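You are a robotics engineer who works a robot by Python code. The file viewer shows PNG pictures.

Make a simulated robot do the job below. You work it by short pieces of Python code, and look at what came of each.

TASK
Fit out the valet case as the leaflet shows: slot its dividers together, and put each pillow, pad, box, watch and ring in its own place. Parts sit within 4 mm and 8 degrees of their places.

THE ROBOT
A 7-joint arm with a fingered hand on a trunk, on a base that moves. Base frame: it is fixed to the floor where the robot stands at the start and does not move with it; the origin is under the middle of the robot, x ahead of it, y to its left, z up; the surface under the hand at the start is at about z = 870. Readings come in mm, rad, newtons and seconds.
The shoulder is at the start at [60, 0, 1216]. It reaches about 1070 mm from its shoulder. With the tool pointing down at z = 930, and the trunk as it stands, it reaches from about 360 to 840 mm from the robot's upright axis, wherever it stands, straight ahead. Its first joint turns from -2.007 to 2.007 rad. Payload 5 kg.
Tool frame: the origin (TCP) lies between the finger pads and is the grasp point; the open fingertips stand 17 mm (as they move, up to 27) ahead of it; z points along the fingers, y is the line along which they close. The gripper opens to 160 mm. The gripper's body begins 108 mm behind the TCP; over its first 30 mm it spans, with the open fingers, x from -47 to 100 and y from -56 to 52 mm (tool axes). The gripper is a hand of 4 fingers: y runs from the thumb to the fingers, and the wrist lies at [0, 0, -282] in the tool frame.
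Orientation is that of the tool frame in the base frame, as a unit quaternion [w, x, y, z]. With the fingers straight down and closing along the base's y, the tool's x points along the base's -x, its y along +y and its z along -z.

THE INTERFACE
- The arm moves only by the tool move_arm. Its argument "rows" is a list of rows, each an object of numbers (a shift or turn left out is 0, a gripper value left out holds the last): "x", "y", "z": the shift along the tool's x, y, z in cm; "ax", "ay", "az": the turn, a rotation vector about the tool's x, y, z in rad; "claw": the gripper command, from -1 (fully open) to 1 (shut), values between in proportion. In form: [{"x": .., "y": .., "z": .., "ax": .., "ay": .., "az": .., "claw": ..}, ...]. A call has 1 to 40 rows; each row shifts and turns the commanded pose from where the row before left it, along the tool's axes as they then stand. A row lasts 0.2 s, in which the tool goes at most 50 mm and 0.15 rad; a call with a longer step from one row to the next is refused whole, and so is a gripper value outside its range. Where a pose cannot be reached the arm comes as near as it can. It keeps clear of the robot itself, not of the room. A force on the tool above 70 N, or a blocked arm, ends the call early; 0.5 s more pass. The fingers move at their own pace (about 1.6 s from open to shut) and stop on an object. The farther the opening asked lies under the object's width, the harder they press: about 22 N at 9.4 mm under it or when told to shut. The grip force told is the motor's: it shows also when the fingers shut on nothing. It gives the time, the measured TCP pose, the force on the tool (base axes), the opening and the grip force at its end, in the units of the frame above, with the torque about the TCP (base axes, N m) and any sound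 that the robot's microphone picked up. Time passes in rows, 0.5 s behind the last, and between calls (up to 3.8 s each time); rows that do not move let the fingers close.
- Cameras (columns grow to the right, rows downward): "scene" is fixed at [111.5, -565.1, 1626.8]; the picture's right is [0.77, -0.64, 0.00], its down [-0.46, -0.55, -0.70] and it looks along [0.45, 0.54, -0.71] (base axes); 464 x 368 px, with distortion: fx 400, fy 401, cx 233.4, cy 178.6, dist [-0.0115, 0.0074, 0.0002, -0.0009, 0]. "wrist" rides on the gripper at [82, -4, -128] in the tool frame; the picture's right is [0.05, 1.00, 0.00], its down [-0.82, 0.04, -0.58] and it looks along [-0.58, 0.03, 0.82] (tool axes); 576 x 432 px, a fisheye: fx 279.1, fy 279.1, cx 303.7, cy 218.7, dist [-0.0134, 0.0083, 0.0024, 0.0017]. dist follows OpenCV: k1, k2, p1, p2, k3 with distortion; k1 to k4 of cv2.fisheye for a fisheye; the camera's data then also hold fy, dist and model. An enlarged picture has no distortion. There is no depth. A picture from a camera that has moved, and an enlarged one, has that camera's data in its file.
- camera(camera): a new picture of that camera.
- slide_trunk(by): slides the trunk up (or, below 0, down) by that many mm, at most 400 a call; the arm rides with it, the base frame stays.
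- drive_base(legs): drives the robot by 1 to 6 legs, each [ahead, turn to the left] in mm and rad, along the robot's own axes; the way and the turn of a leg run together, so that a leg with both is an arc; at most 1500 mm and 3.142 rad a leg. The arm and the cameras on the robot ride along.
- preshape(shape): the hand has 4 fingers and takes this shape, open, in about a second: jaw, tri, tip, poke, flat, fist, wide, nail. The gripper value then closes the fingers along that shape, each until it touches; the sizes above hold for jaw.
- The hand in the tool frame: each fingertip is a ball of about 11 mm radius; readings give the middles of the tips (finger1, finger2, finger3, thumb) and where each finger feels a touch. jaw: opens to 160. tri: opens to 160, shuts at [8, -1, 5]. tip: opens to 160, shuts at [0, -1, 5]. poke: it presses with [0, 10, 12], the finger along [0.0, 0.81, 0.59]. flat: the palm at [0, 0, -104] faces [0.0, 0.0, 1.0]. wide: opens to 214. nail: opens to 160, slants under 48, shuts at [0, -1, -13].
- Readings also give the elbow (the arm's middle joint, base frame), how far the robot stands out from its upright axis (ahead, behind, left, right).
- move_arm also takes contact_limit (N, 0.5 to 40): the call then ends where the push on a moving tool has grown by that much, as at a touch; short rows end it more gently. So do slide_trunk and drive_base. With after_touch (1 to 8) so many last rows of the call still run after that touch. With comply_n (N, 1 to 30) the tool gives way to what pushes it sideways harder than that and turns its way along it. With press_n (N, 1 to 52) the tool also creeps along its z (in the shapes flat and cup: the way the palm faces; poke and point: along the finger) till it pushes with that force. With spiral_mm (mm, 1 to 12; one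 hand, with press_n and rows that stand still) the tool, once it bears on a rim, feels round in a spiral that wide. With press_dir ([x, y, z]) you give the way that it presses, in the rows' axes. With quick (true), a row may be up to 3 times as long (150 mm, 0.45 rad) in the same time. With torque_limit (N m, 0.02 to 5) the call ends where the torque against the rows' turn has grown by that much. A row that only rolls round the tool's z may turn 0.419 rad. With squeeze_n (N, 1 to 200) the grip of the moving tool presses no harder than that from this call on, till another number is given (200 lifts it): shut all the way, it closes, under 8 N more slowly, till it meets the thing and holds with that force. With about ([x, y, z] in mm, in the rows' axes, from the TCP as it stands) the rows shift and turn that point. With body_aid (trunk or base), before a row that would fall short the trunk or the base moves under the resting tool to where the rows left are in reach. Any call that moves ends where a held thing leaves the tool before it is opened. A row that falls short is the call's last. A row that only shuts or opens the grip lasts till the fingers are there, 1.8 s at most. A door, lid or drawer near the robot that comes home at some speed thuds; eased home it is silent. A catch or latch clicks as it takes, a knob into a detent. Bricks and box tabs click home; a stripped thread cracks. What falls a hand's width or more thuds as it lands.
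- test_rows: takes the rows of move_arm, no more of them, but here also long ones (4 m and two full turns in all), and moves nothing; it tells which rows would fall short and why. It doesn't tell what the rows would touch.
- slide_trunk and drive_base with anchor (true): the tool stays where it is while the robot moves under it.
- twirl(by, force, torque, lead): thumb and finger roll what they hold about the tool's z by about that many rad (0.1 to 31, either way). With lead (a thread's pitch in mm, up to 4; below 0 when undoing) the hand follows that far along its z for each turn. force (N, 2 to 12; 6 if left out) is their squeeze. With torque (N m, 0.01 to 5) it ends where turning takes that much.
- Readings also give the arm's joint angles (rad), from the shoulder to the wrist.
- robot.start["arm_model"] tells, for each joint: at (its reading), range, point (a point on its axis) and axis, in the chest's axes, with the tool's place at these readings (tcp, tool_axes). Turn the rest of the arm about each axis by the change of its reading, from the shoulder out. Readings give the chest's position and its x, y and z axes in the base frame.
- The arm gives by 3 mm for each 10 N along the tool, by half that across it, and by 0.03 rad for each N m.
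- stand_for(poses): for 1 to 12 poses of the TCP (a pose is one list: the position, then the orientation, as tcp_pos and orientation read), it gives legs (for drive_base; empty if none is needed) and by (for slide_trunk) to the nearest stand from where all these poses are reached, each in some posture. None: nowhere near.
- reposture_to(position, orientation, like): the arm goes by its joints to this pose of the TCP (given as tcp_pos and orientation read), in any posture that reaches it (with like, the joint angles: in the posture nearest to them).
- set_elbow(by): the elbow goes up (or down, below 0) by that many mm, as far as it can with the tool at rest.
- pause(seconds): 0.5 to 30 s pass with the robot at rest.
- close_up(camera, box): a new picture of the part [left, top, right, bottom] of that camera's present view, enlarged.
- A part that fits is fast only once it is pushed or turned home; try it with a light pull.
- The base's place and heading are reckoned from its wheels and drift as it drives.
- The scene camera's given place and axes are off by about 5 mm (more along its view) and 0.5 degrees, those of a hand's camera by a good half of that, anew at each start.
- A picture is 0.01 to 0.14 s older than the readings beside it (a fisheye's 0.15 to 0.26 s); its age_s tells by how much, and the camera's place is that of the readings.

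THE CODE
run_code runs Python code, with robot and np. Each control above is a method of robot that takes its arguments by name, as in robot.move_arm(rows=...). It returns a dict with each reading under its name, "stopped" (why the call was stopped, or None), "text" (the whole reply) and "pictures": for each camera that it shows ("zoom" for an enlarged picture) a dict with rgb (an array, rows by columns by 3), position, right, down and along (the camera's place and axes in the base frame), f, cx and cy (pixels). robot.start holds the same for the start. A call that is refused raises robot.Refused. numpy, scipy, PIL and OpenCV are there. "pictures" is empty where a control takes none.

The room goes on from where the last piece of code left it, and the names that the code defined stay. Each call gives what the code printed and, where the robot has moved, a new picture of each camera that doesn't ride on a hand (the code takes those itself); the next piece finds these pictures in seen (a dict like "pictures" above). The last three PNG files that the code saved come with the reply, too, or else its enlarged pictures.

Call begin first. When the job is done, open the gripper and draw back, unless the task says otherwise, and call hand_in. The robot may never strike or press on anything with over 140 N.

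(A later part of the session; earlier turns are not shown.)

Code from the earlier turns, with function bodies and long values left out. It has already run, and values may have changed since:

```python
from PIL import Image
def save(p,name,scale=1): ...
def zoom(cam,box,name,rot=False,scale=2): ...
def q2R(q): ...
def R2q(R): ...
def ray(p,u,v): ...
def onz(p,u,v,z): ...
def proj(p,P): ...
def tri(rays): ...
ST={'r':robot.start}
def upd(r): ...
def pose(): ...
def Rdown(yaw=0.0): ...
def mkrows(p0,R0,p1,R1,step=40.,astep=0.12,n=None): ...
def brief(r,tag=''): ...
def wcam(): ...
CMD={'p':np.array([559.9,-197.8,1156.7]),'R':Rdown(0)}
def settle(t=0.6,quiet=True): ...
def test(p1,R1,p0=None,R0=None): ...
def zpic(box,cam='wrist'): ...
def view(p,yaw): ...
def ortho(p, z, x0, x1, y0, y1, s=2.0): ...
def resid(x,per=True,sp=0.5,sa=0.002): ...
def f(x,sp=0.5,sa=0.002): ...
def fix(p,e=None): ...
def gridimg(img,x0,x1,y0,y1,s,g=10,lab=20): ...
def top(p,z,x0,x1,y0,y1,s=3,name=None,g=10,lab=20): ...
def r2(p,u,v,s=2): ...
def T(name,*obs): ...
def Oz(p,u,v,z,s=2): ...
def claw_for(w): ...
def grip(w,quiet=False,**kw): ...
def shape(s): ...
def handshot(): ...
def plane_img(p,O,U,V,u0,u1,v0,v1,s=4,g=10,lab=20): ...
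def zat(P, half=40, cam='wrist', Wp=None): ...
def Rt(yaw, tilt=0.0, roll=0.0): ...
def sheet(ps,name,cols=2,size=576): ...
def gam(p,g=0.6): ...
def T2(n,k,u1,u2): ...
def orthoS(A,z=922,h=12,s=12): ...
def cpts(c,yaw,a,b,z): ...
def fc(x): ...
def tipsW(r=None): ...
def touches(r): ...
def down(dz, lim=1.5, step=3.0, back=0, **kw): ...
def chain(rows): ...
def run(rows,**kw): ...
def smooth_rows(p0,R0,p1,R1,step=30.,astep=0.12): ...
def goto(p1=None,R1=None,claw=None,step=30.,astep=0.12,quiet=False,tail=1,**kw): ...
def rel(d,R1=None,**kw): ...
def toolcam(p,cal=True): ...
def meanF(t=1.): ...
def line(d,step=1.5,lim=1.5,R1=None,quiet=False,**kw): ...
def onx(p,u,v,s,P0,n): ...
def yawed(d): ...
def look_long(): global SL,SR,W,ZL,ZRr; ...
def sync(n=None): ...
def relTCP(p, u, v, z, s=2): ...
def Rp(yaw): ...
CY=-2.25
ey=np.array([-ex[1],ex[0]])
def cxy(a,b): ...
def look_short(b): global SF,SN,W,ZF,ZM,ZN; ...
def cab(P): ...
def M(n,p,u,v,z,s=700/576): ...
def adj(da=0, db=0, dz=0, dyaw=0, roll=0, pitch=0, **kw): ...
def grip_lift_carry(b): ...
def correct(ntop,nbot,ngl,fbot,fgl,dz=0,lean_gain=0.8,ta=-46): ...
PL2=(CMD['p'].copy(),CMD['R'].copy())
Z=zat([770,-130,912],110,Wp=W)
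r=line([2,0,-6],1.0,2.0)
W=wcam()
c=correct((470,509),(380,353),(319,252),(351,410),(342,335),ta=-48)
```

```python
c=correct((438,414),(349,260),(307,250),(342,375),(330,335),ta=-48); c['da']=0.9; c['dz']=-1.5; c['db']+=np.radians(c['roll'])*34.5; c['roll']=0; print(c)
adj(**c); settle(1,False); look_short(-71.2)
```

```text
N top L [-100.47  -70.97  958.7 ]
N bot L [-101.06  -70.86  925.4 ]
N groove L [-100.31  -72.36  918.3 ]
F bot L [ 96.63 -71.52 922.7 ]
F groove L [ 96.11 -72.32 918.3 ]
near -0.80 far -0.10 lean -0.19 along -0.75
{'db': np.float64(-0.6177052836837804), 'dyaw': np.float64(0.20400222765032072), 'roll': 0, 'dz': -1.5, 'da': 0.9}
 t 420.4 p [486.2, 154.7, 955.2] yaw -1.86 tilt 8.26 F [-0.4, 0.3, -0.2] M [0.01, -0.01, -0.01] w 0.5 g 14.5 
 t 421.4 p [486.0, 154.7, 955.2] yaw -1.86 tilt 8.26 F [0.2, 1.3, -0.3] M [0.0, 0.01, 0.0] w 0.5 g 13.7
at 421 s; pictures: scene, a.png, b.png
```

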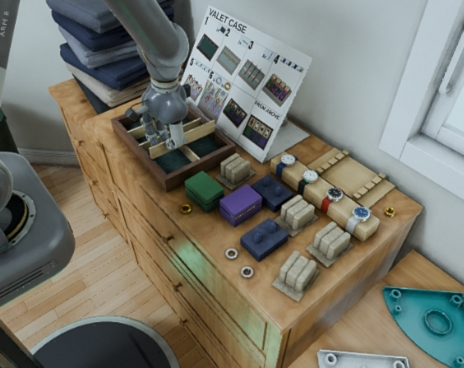

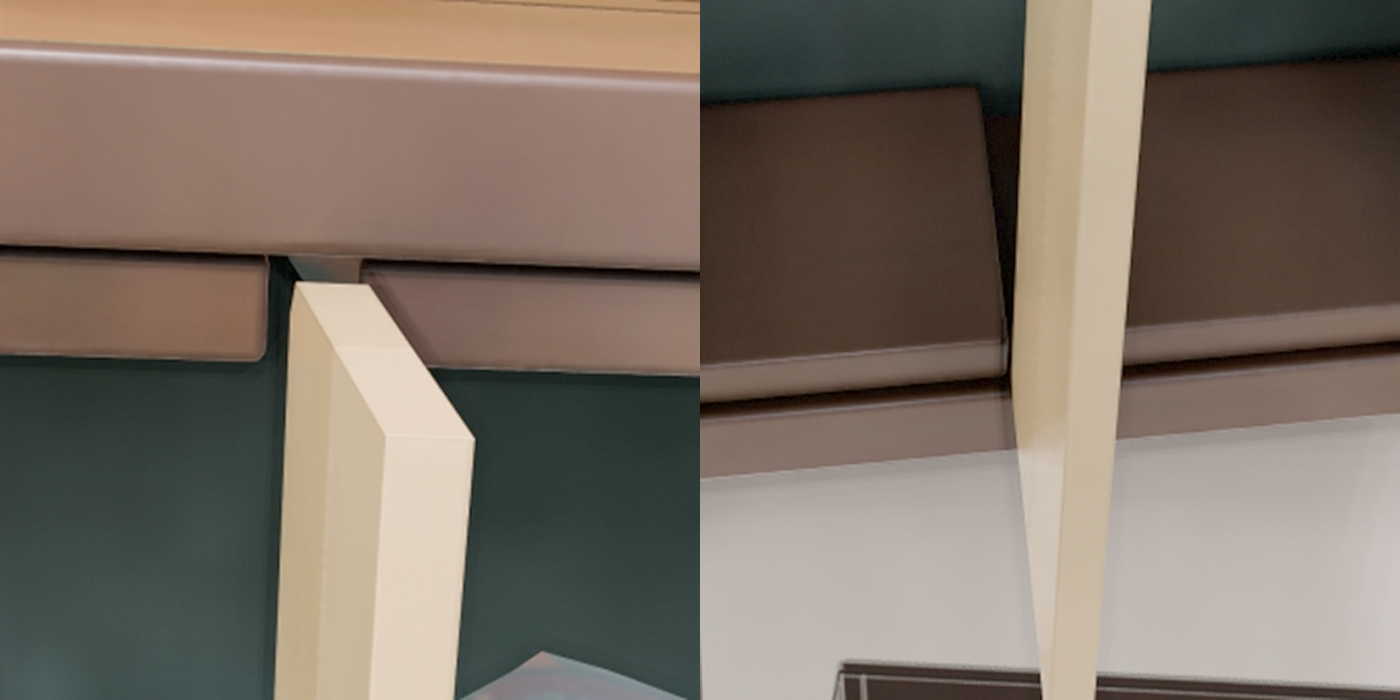

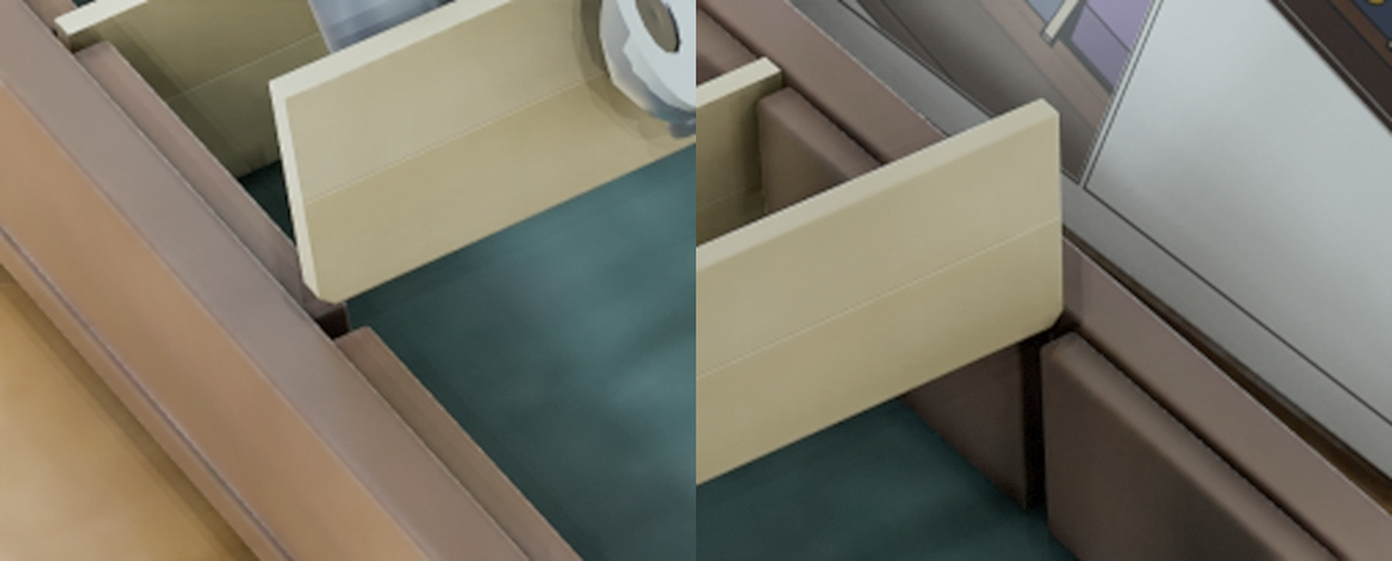

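```python
r=line([0,0,-12],0.8,2.5); print(meanF())
if not r['stopped']:
    r=line([0,0,-28],1.0,3); print(meanF(),ST['r']['tcp_pos'])
look_short(-71.2); save(W,'w.png',2)
```

```text
t 424.7 p [486.6, 153.5, 943.3] yaw -1.86 tilt 8.26 F [-0.5, -0.4, 0.4] M [0.02, 0.02, -0.02] w 0.5 g 14.2 
   ['touch: [[30.0, 2.4, 4.9], [-0.3, 1.0, 5.0], [-30.1, 0.8, 5.6], [0.2, -2.8, 5.1]]']
[ 0.19  0.13 -0.1 ]
 t 432.0 p [487.3, 154.4, 918.0] yaw -1.85 tilt 8.26 F [-0.5, 0.2, 1.3] M [-0.02, -0.04, 0.0] w 1.0 g 14.1 STOP stopped in row 28: the force on the tool changed by as much as was asked; the commanded pose now lies on the row's line, as far along as the tool got
   ['touch: [[29.3, 2.3, 5.4], [0.4, 1.5, 4.7], [-29.3, 0.7, 4.9], [0.6, -2.8, 4.6]]']
[-0.06 -0.43  0.81] [487.3, 154.3, 918.1]
at 433 s; pictures: scene, a.png, b.png, w.png
```

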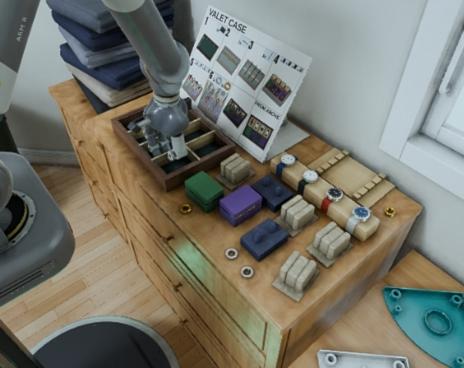

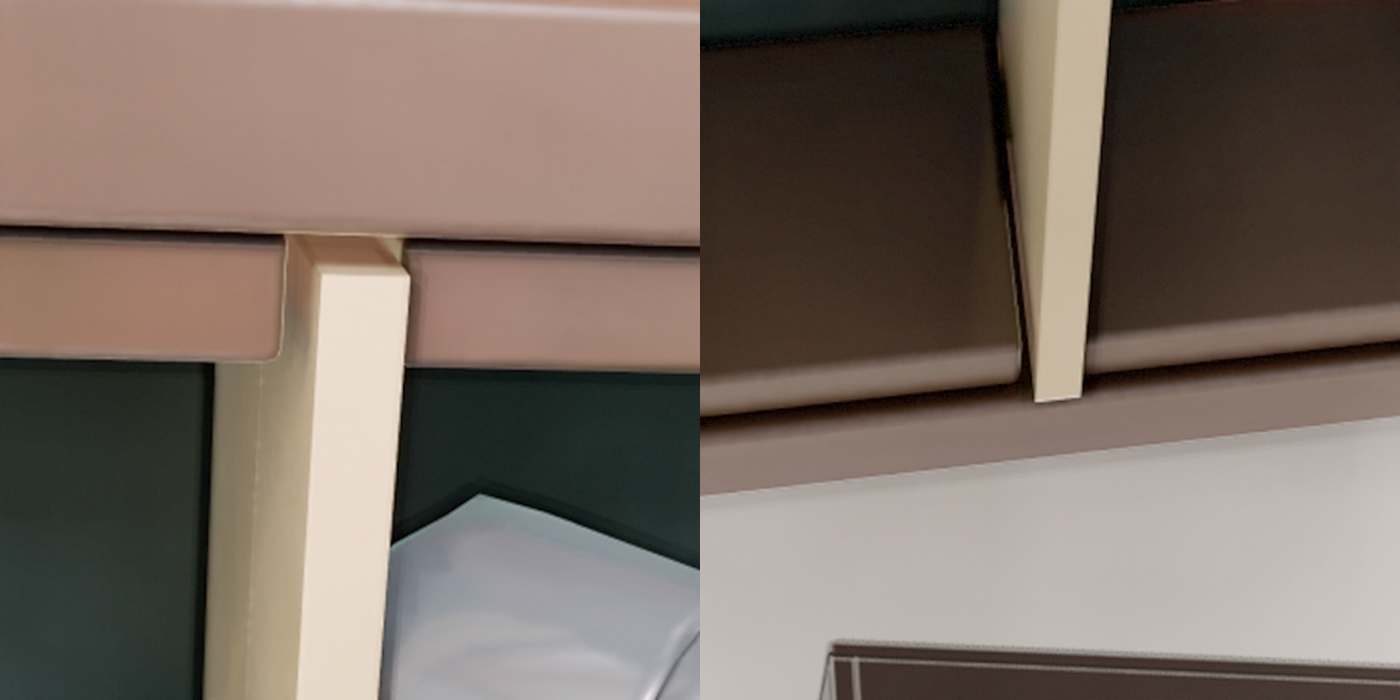

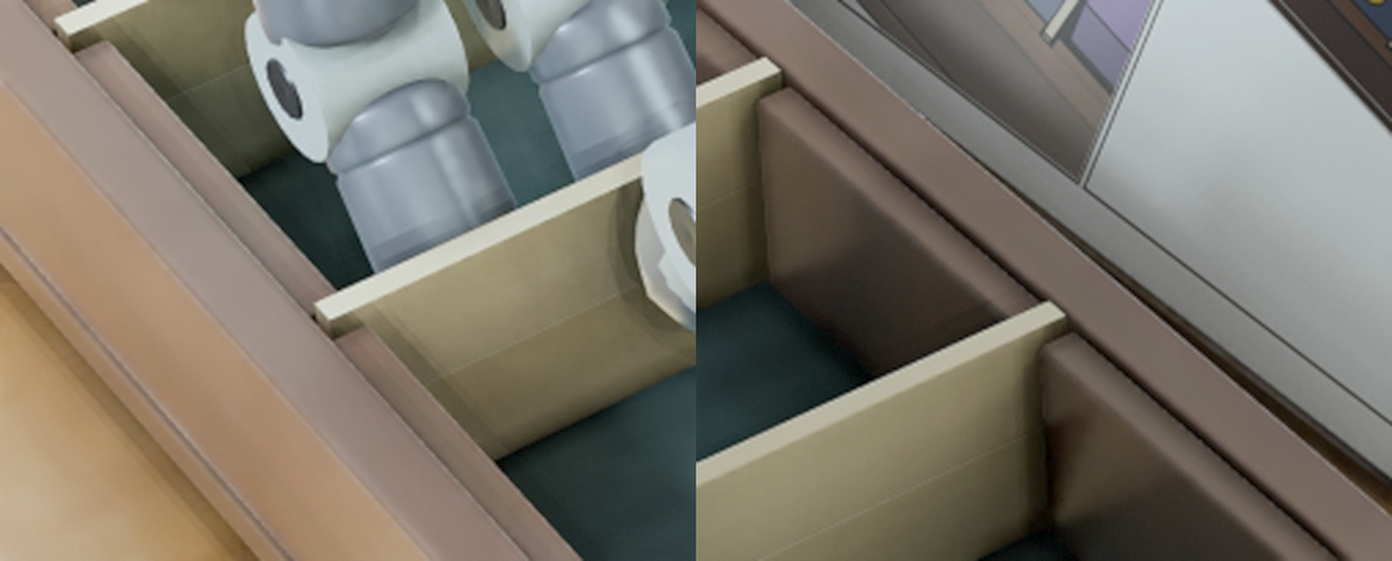

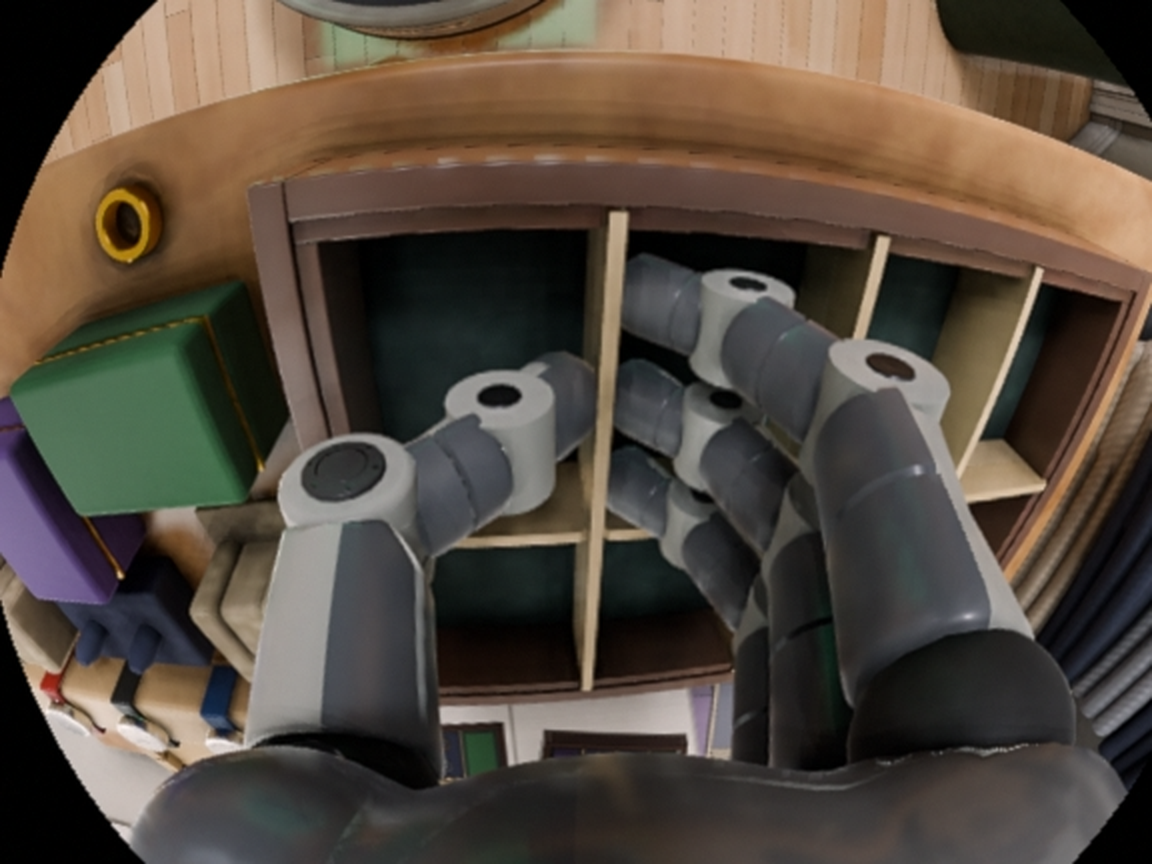

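```python
grip(14,quiet=True); rel([0,0,30],step=10,contact_limit=3); rel([0,0,60],Rdown(0),quiet=True)
goto([560,-40,1060],Rdown(0),claw=-1,quiet=True); r=settle(1.5,False); CMD['p']=np.array(r['tcp_pos'])
W=wcam(); PA=zat([540,-50,890],120,Wp=W); save(PA,'a.png',2)
SA=zat([535,-40,890],55,'scene'); save(SA,'b.png',2.4)
goto([540,-230,1060],Rdown(0),quiet=True); r=settle(1.2,False)
W=wcam(); PB=zat([540,-230,890],120,Wp=W); save(PB,'c.png',2)
```

```text
t 436.1 p [486.3, 153.5, 947.0] yaw -1.85 tilt 8.26 F [0.6, 0.7, 0.4] M [0.0, 0.01, -0.01] w 14.5 g 0.1 
 t 441.2 p [562.9, -35.8, 1058.6] yaw -0.00 tilt 0.16 F [0.0, 0.4, -0.4] M [-0.01, 0.02, 0.02] w 159.4 g 0.0 
 t 444.8 p [540.4, -229.6, 1063.1] yaw -0.00 tilt 0.16 F [0.4, 0.5, 0.3] M [0.02, 0.01, -0.02] w 159.4 g 0.1
at 445 s; pictures: scene, a.png, b.png, c.png
```

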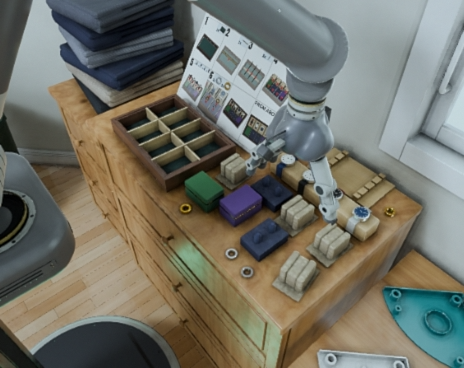

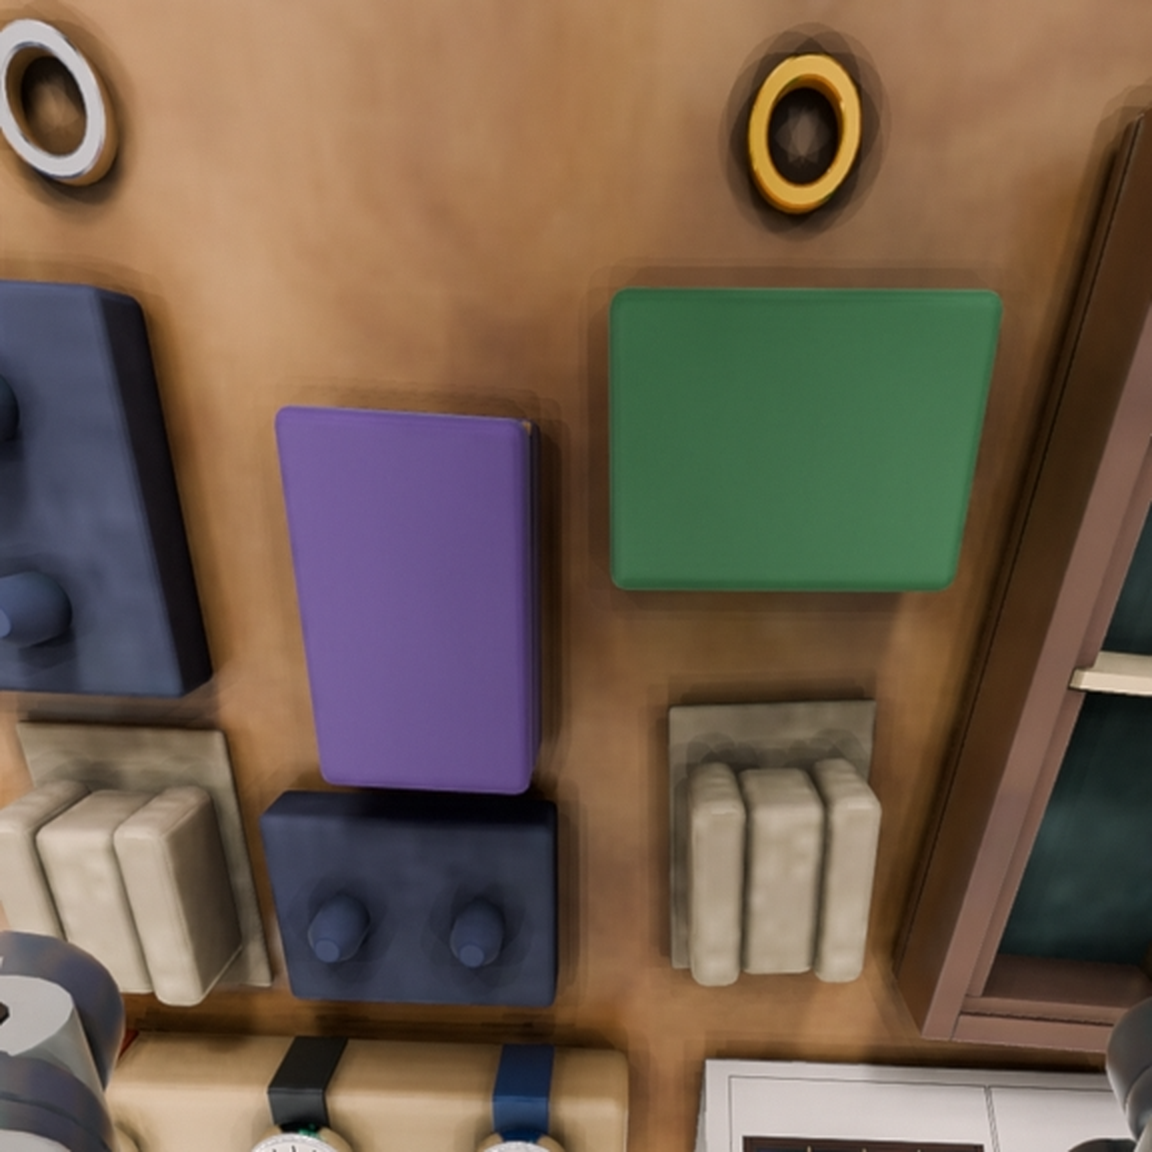

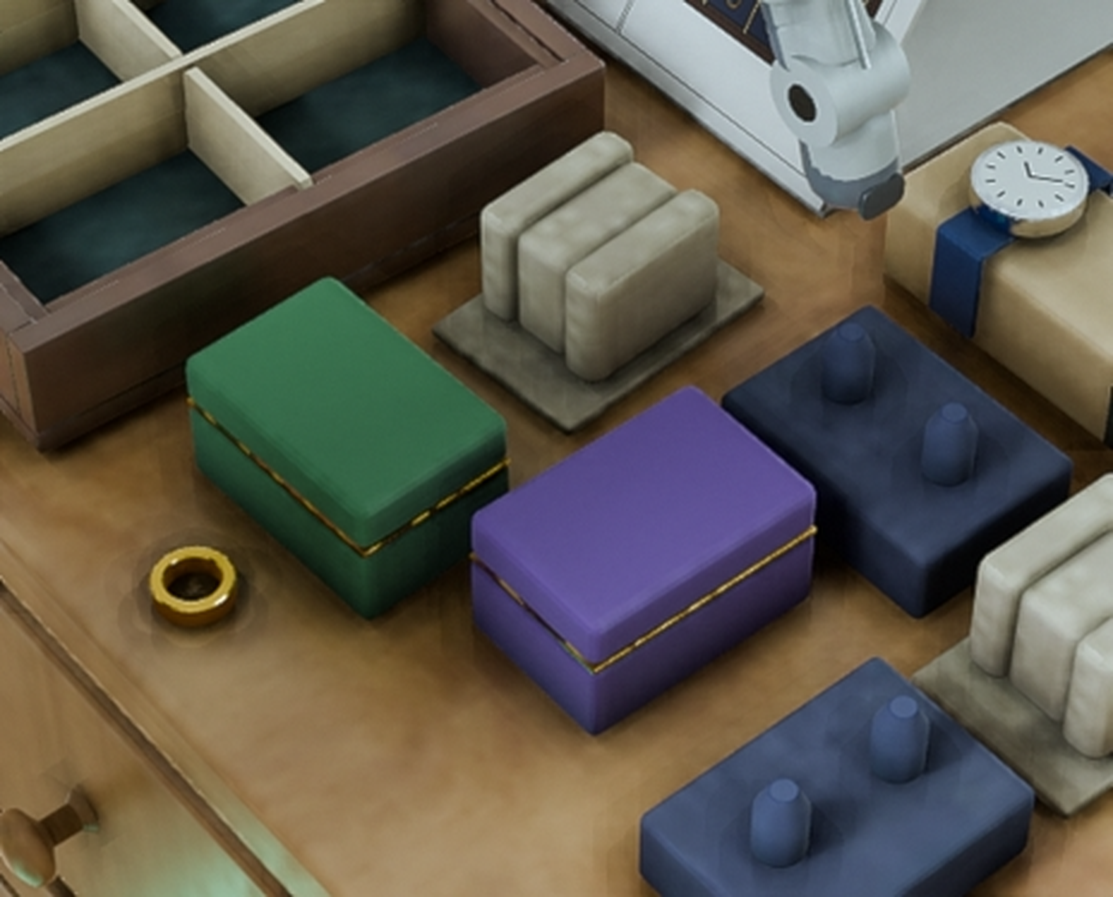

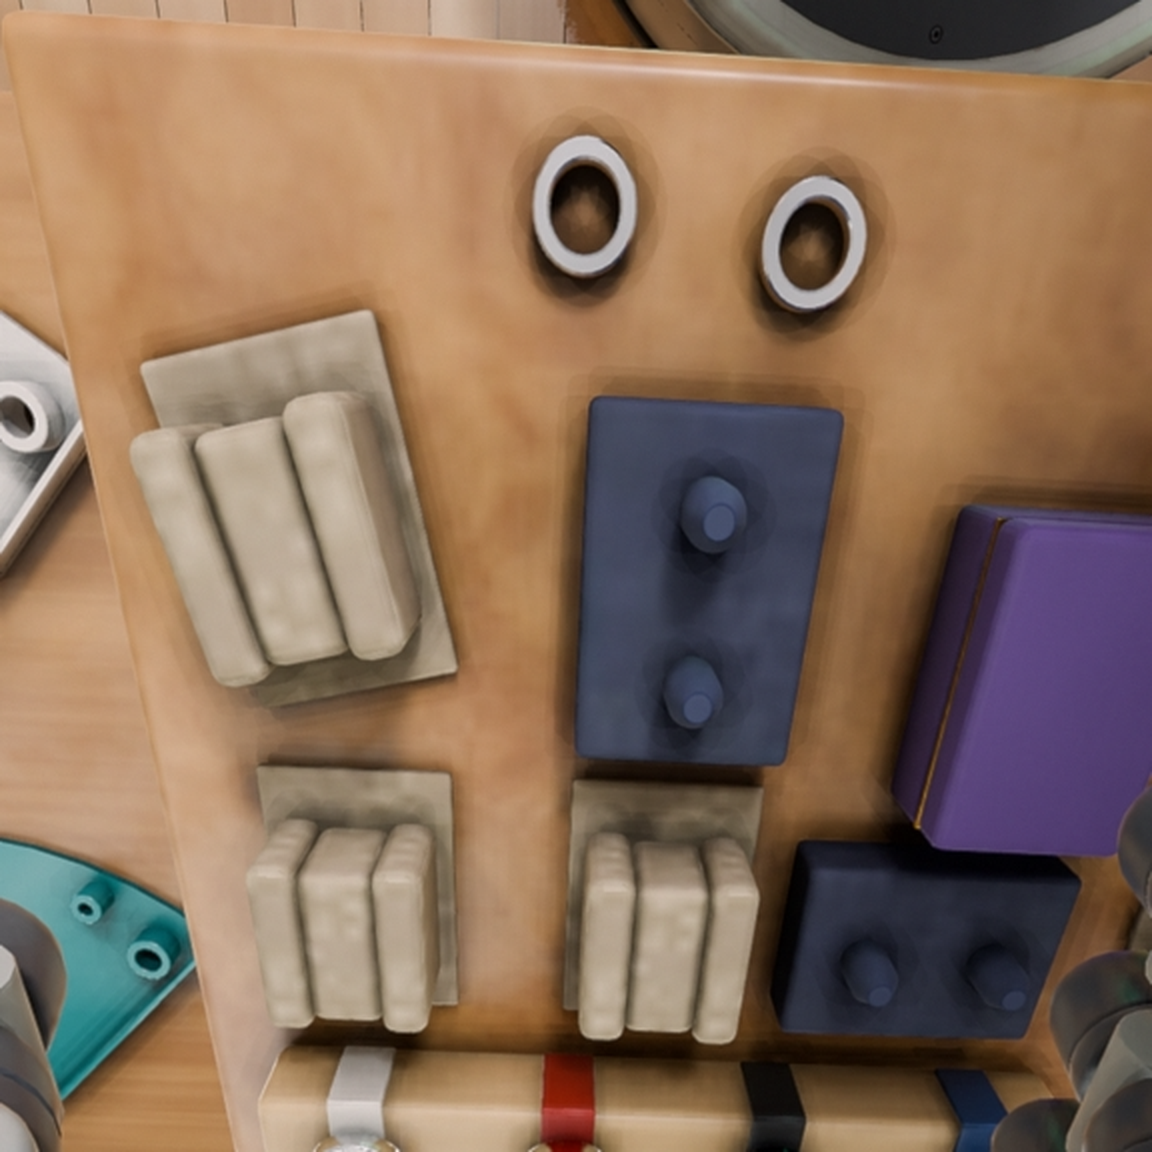

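```python
def hgt(p,b,t,s=2.4,z0=871):
    B=Oz(p,*b,z0,s); o,d=r2(p,*t,s); k=((B-o)[:2]@d[:2])/(d[:2]@d[:2]); return (o+d*k)[2]-z0
print('purple',hgt(SA,(596,733),(596,630)),'green',hgt(SA,(371,617),(366,514)),'pad',hgt(SA,(920,617),(920,548)),'pin',hgt(SA,(946,466),(954,411),z0=895),'bolster',hgt(SA,(588,378),(590,280),z0=874))
T('pin1',(PA,328,950),(PB,880,995),(SA,954,411,2.4)); T('pin2',(PA,472,953),(PB,1013,998),(SA,853,329,2.4))
T('pin3',(PB,718,521),(SA,784,787,2.4)); T('pin4',(PB,697,706),(SA,903,706,2.4))
T('purple c',(PA,326,784),(PB,935,848)); T('pillow corner',(PA,224,731),(PB,762,787))
T('ring',(PA,50,100),(PB,815,243))
ims=[top(PA,918,420,680,-160,80,3,g=10),top(PA,874,420,680,-160,80,3,g=10)]
Image.fromarray(np.hstack(ims)).save('a.png')
ims=[top(PB,918,410,680,-370,-130,3,g=10),top(PB,874,410,680,-370,-130,3,g=10)]
Image.fromarray(np.hstack(ims)).save('b.png')
ims=[top(PA,896,410,680,-160,80,3,g=10),top(PB,896,410,680,-290,-50,3,g=10)]
Image.fromarray(np.hstack(ims)).save('c.png')
```

```text
purple 46.91964925354557 green 46.48359029230119 pad 31.138521891223036 pin 24.375811752588675 bolster 43.86059238093708
pin1 [ 616.62 -125.96  923.77] [0.36, 1.18, 1.37]
pin2 [615.7  -82.52 924.08] [0.2, 0.87, 0.68]
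pin3 [ 486.85 -195.37  920.52] [0.73, 0.73]
pin4 [ 531.25 -194.79  918.86] [0.75, 0.75]
purple c [ 567.29 -120.58  922.56] [0.36, 0.36]
pillow corner [ 567.43 -164.32  876.16] [0.46, 0.46]
ring [ 430.07 -174.79  880.5 ] [0.47, 0.47]
at 445 s; pictures: a.png, b.png, c.png
```

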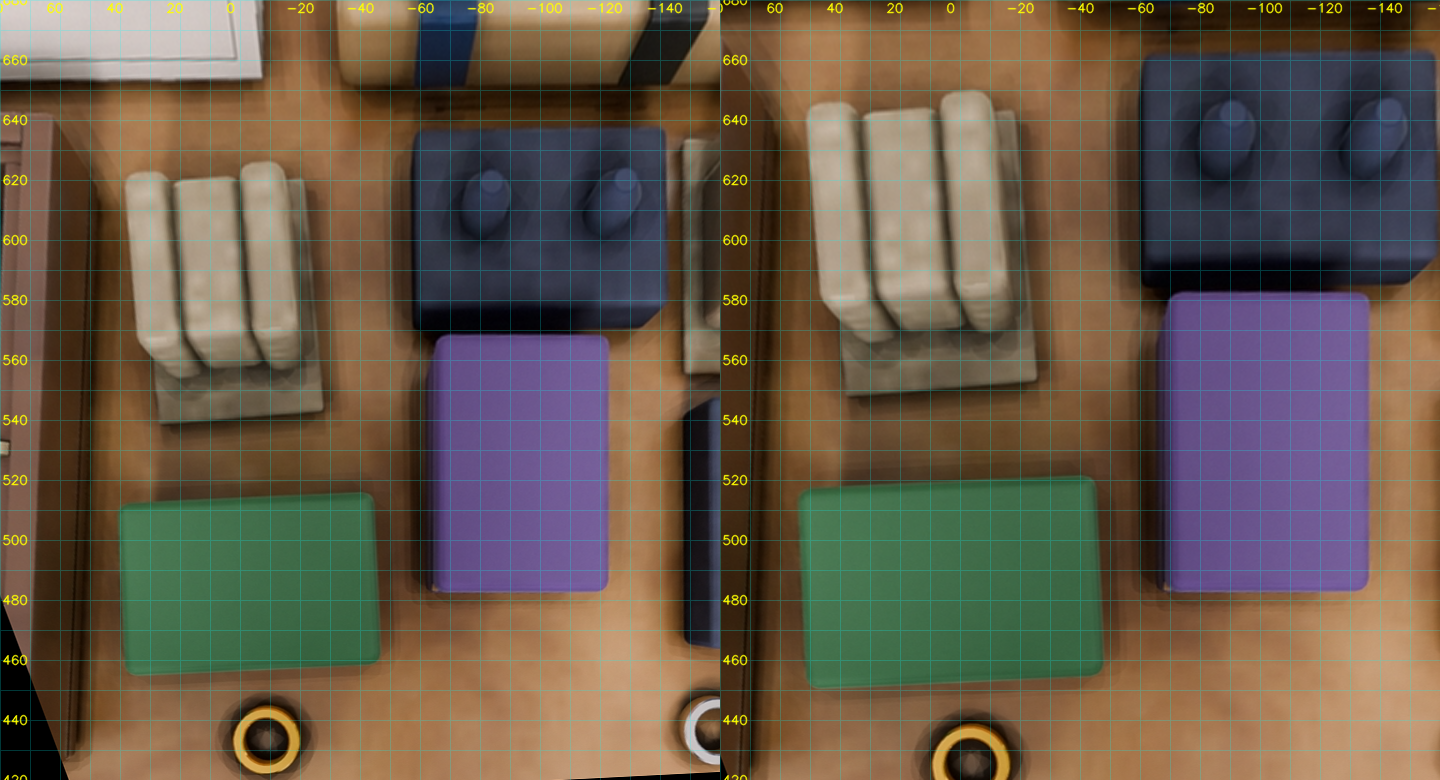

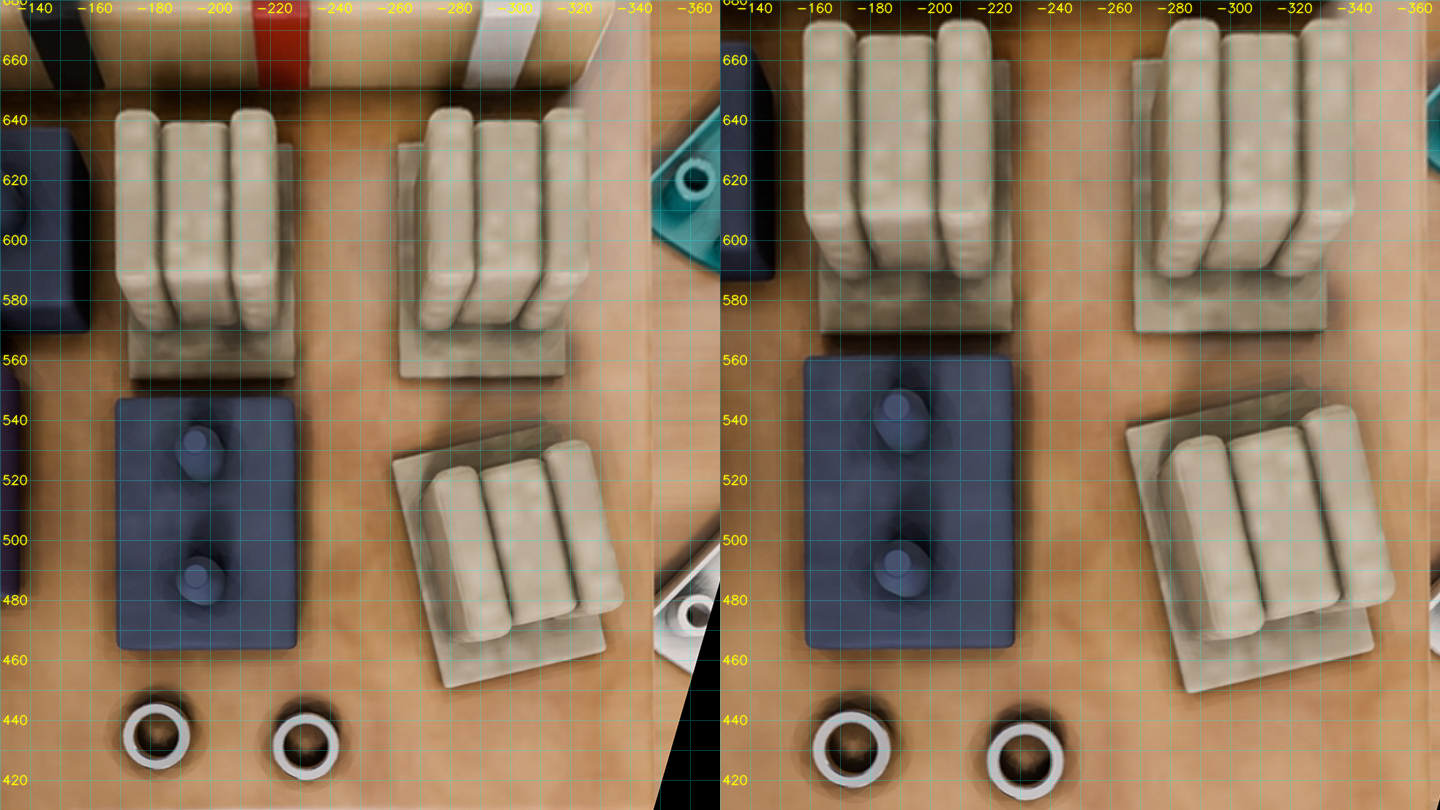

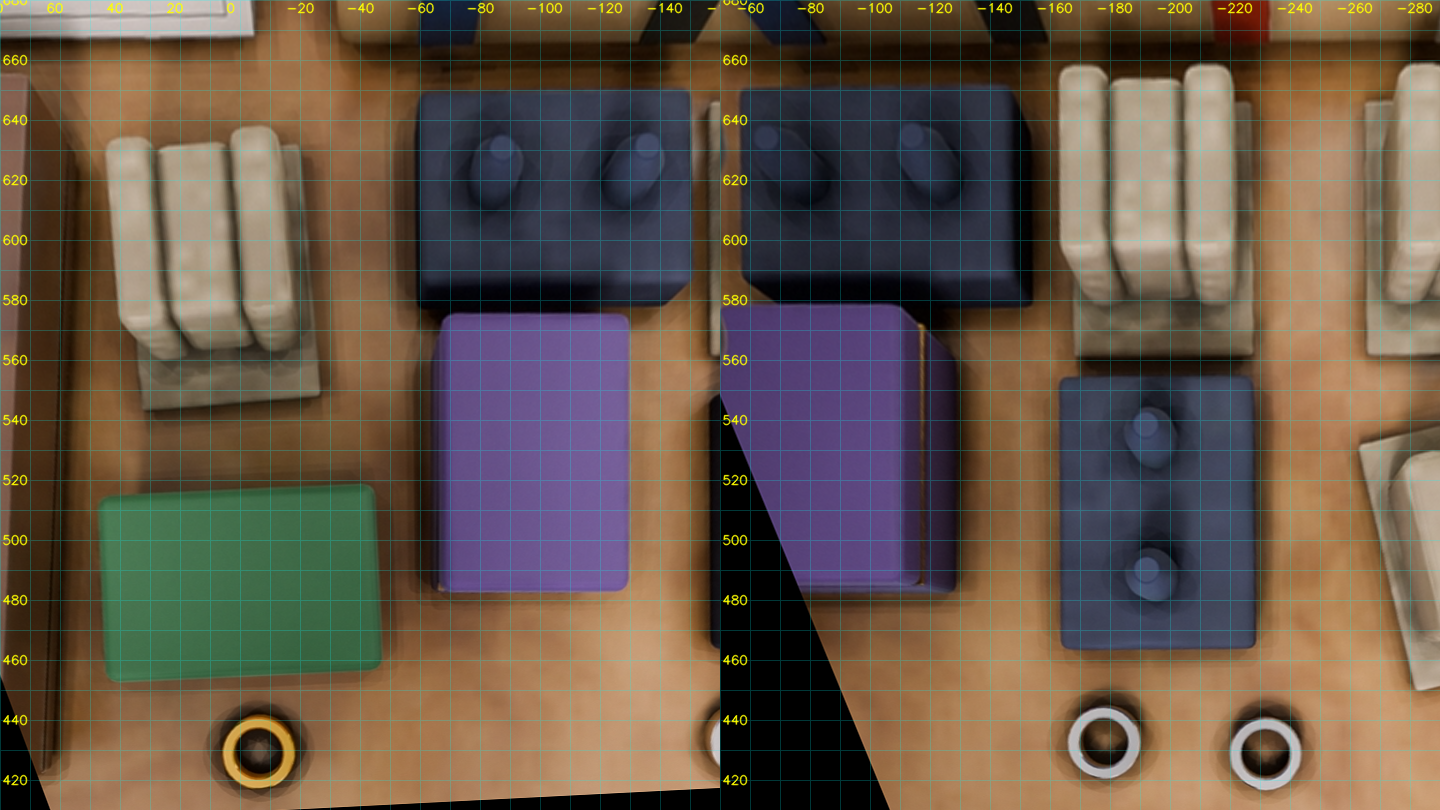

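```python
goto([520,-280,1040],Rdown(-130),claw=claw_for(68),quiet=True); goto([500,-306.5,1000],Rdown(-256.6),quiet=True); r=settle(1,False); print(r['text'])
goto([500,-306.5,950],step=15,quiet=True,contact_limit=3); r=settle(1,False)
W=wcam(); save(W,'w.png',2)
def tooltop(p,z,h=60,s=5,c=(0,0),g=5,lab=20,gm=1.):
    # top view at base height z, in the yawed hand's axes about the TCP: columns = tool y, rows = -tool x (as the wrist camera sees it)
    q=toolcam(p); pm,_=pose(); R=CMD['R']
    U=R[:,1]*[1,1,0]; U/=np.linalg.norm(U); V=np.cross(U,[0,0,1.])
    O=R.T@np.array([0,0,z-pm[2]])
    img=plane_img(q,O,R.T@U,R.T@V,c[0]-h,c[0]+h,c[1]-h,c[1]+h,s,g,lab)
    return gam(img,gm) if gm!=1 else img
def move_uv(u,v,dz=0,dyaw=0,**kw):
    R=CMD['R']; U=R[:,1]*[1,1,0]; U/=np.linalg.norm(U); V=np.cross(U,[0,0,1.])
    kw.setdefault('step',5); kw.setdefault('contact_limit',2)
    return rel(u*U+v*V+[0,0,dz],yawed(dyaw),**kw)
def ztool(half=110,P=(0,0,25)):
    c=proj(toolcam(W),P)[0]; b=[max(0,c[0]-half),max(0,c[1]-half),min(576,c[0]+half),min(432,c[1]+half)]
    return zpic([int(round(t)) for t in b])
Z=ztool(110,(0,0,50)); Image.fromarray(np.hstack([tooltop(Z,918),tooltop(Z,874)])).save('a.png')
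```

```text
t 457.8 p [500.7, -306.7, 1003.1] yaw 103.81 tilt 0.36 F [0.1, -0.4, 0.1] M [-0.05, -0.01, -0.01] w 67.9 g 0.1 
clock: 457.8
tcp_pos: [500.7, -306.7, 1003.1]
orientation: [0.001, 0.787, -0.617, 0.003]
wrist_force: [0.1, -0.4, 0.1]
mean force: [0.19, 0.19, 0.33]
moment: [-0.05, -0.01, -0.01]
width: 67.9
grasp_force: 0.1
shape: jaw
fingertips: [[29.9, 44.0, 5.3], [0.4, 44.3, 7.4], [-30.8, 44.0, 5.6], [0.0, -47.1, 4.4]]
joint angles: [-0.182, 0.836, -1.086, 1.822, 0.524, 1.222, 1.311]
elbow: [360.5, 19.7, 1460.9]
trunk travel left (down, up): [-823.0, 167.0]
robot x, y, heading: [1.6, 2.1, -0.002]
stands out: [593.0, 302.0, 345.0, 411.0]
chest position: [0.3, 1.0, 1213.2]
chest axes: [[1.0, 0.0, -0.0001], [0.0, 1.0, 0.0], [0.0001, 0.0, 1.0]]
 t 461.3 p [499.9, -306.1, 952.4] yaw 103.81 tilt 0.36 F [0.7, -1.0, 0.3] M [0.0, 0.0, -0.03] w 67.9 g 0.0
at 461 s; pictures: scene, w.png, a.png
```

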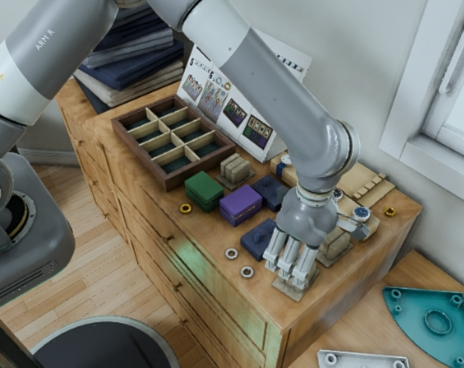

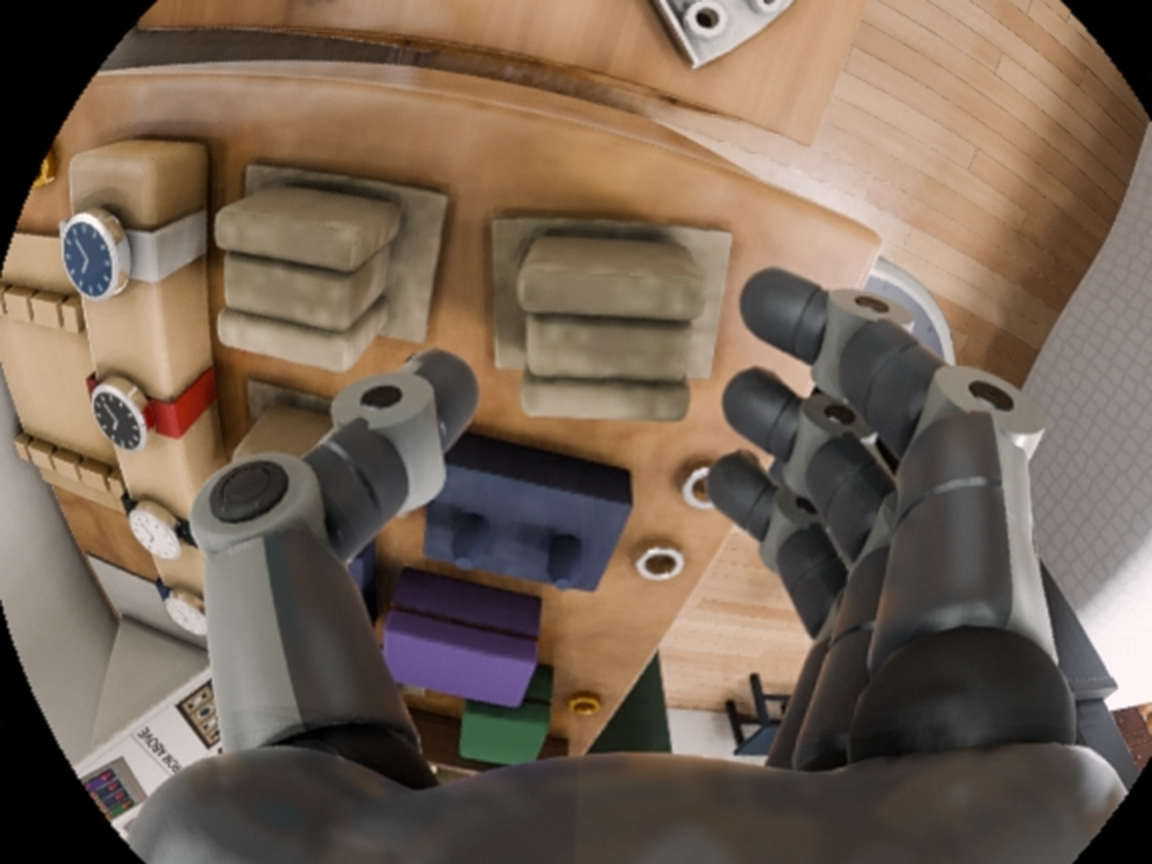

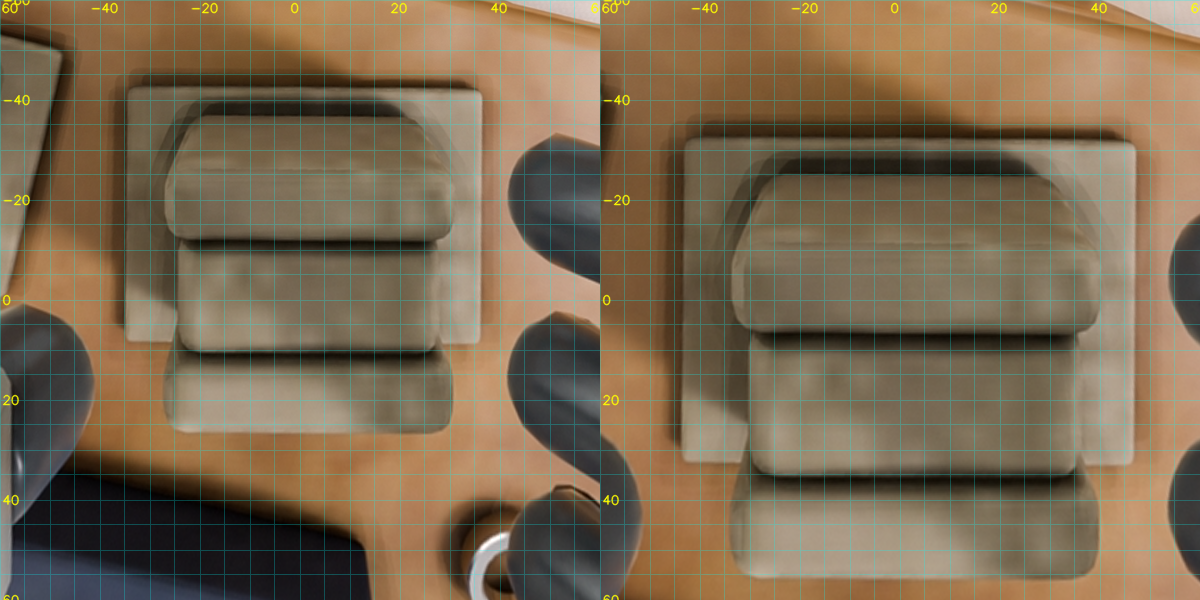

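```python
def syncz():
    CMD['p'][2]=ST['r']['tcp_pos'][2]
def toz(z,step=1.5,lim=2,quiet=False):
    dz=z-CMD['p'][2]
    return line([0,0,dz],max(step,abs(dz)/38),lim,quiet=quiet)
def shut(n):
    r=run([dict(claw=1.),dict(x=0.),dict(x=0.)],squeeze_n=n); brief(r); print('  ',r['fingertips'],touches(r)); return r
CMD['p']=np.array(ST['r']['tcp_pos'])
move_uv(1.8,0.2,-12,-0.3,quiet=True); r=toz(916,2); assert not r['stopped']
shut(10); print(meanF()); zg=ST['r']['tcp_pos'][2]
r=line([0,0,15],2,4); print(meanF())
W=wcam(); save(W,'w.png',2); save(zat([500,-306,915],32,'scene'),'b.png',2)
```

```text
t 465.4 p [498.7, -307.9, 916.0] yaw 103.23 tilt 0.32 F [-0.1, 0.1, -0.3] M [-0.01, 0.0, 0.03] w 67.9 g 0.0 
   []
 t 467.0 p [498.7, -307.9, 916.0] yaw 103.23 tilt 0.32 F [-0.4, 0.1, -0.4] M [0.03, 0.0, 0.0] w 50.7 g 9.7 
   [[29.5, 35.8, 6.0], [0.1, 34.0, 6.8], [-30.0, 36.1, 5.7], [-0.6, -38.9, 3.5]] ['touch: [[26.9, 28.5, 5.5], [-0.6, 25.6, 6.0], [-27.2, 26.2, 5.9], [0.3, -29.3, 3.9]]']
[ 0.15 -0.18  0.17]
 t 470.0 p [498.3, -306.1, 930.8] yaw 103.40 tilt 0.26 F [-0.7, -0.6, -0.1] M [-0.02, -0.01, 0.0] w 50.7 g 10.4 
   ['touch: [[27.5, 27.5, 5.7], [0.2, 26.0, 6.5], [-27.4, 27.5, 6.2], [0.6, -29.9, 4.4]]']
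[ 0.16 -0.21 -0.16]
at 471 s; pictures: scene, w.png, b.png
```

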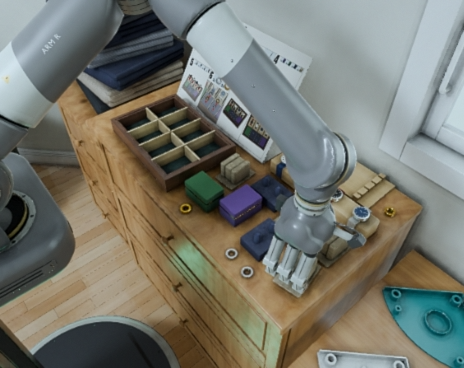

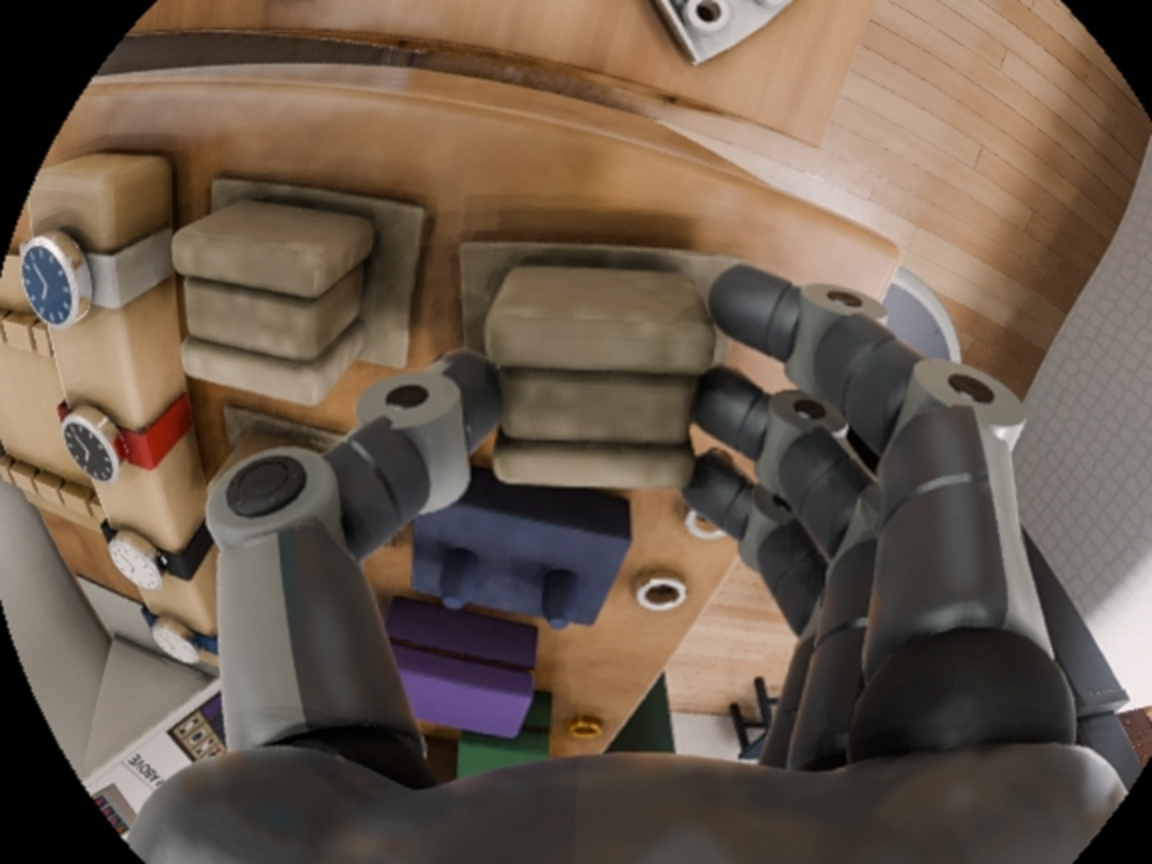

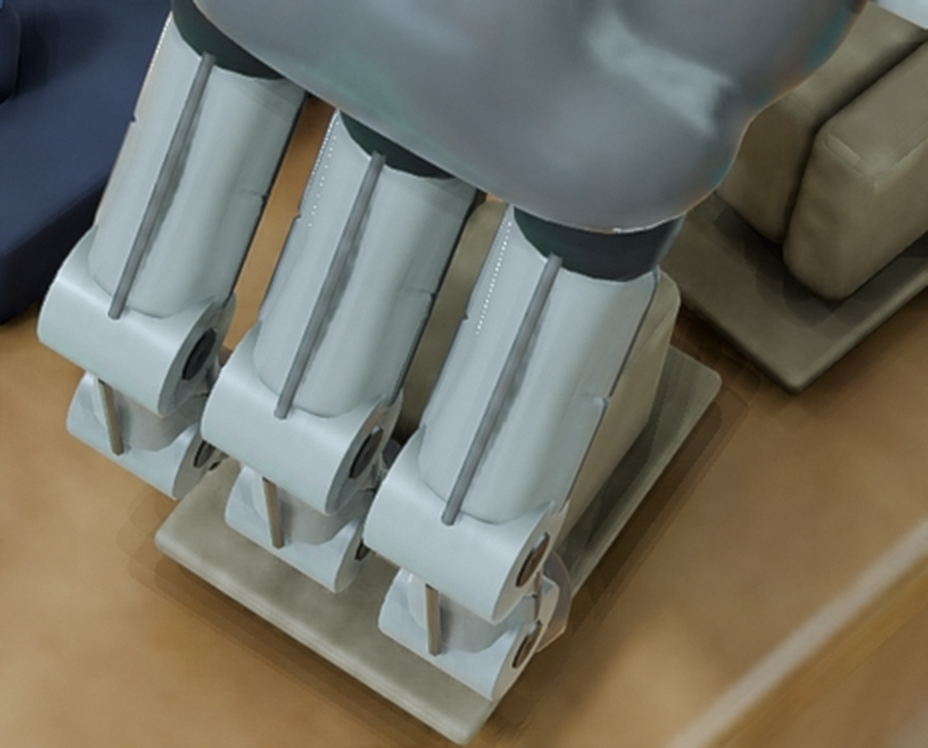

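```python
def cell(a,b,z): return np.array([*cxy(a,b),z])
def carry(a,b,yaw,zh,zt=1005):
    goto([*CMD['p'][:2],zt],step=20,quiet=True)
    test(cell(a,b,zt),Rdown(yaw))
    goto(cell(a,b,zt),Rdown(yaw),quiet=True); r=settle(0.6)
    off=np.array(r['tcp_pos'])-CMD['p']; CMD['p']=CMD['p']+off
    goto(cell(a,b,zh),step=10,contact_limit=2,quiet=True); r=settle(1,False); print(touches(r))
def look_cell(zp,zc=920.5,h=60,P=(0,0,40),half=120):
    global W,Z
    W=wcam(); Z=ztool(half,P)
    Image.fromarray(np.hstack([tooltop(Z,zp,h,6,gm=.7),tooltop(Z,zc,h,6,gm=.7)])).save('a.png')
carry(48.5,106.8,-270+CY,969)
look_cell(ST['r']['tcp_pos'][2]-zg+874); save(W,'w.png',2); save(zat(cell(48.5,106.8,925),30,'scene'),'b.png',2)
```

```text
every row is in reach
fingertips at the last pose, as now bent (base frame): [[551.0, 298.0, 997.0], [554.0, 328.0, 996.0], [553.0, 358.0, 997.0], [627.0, 325.0, 999.0]]
 t 483.0 p [590.0, 327.2, 969.6] yaw 88.22 tilt 0.26 F [0.4, 0.2, -0.3] M [0.0, -0.02, 0.04] w 50.5 g 9.7 
['touch: [[27.0, 28.2, 6.0], [0.0, 25.0, 6.1], [-26.4, 27.8, 6.2], [-0.5, -28.9, 3.2]]']
at 483 s; pictures: scene, a.png, w.png, b.png
```

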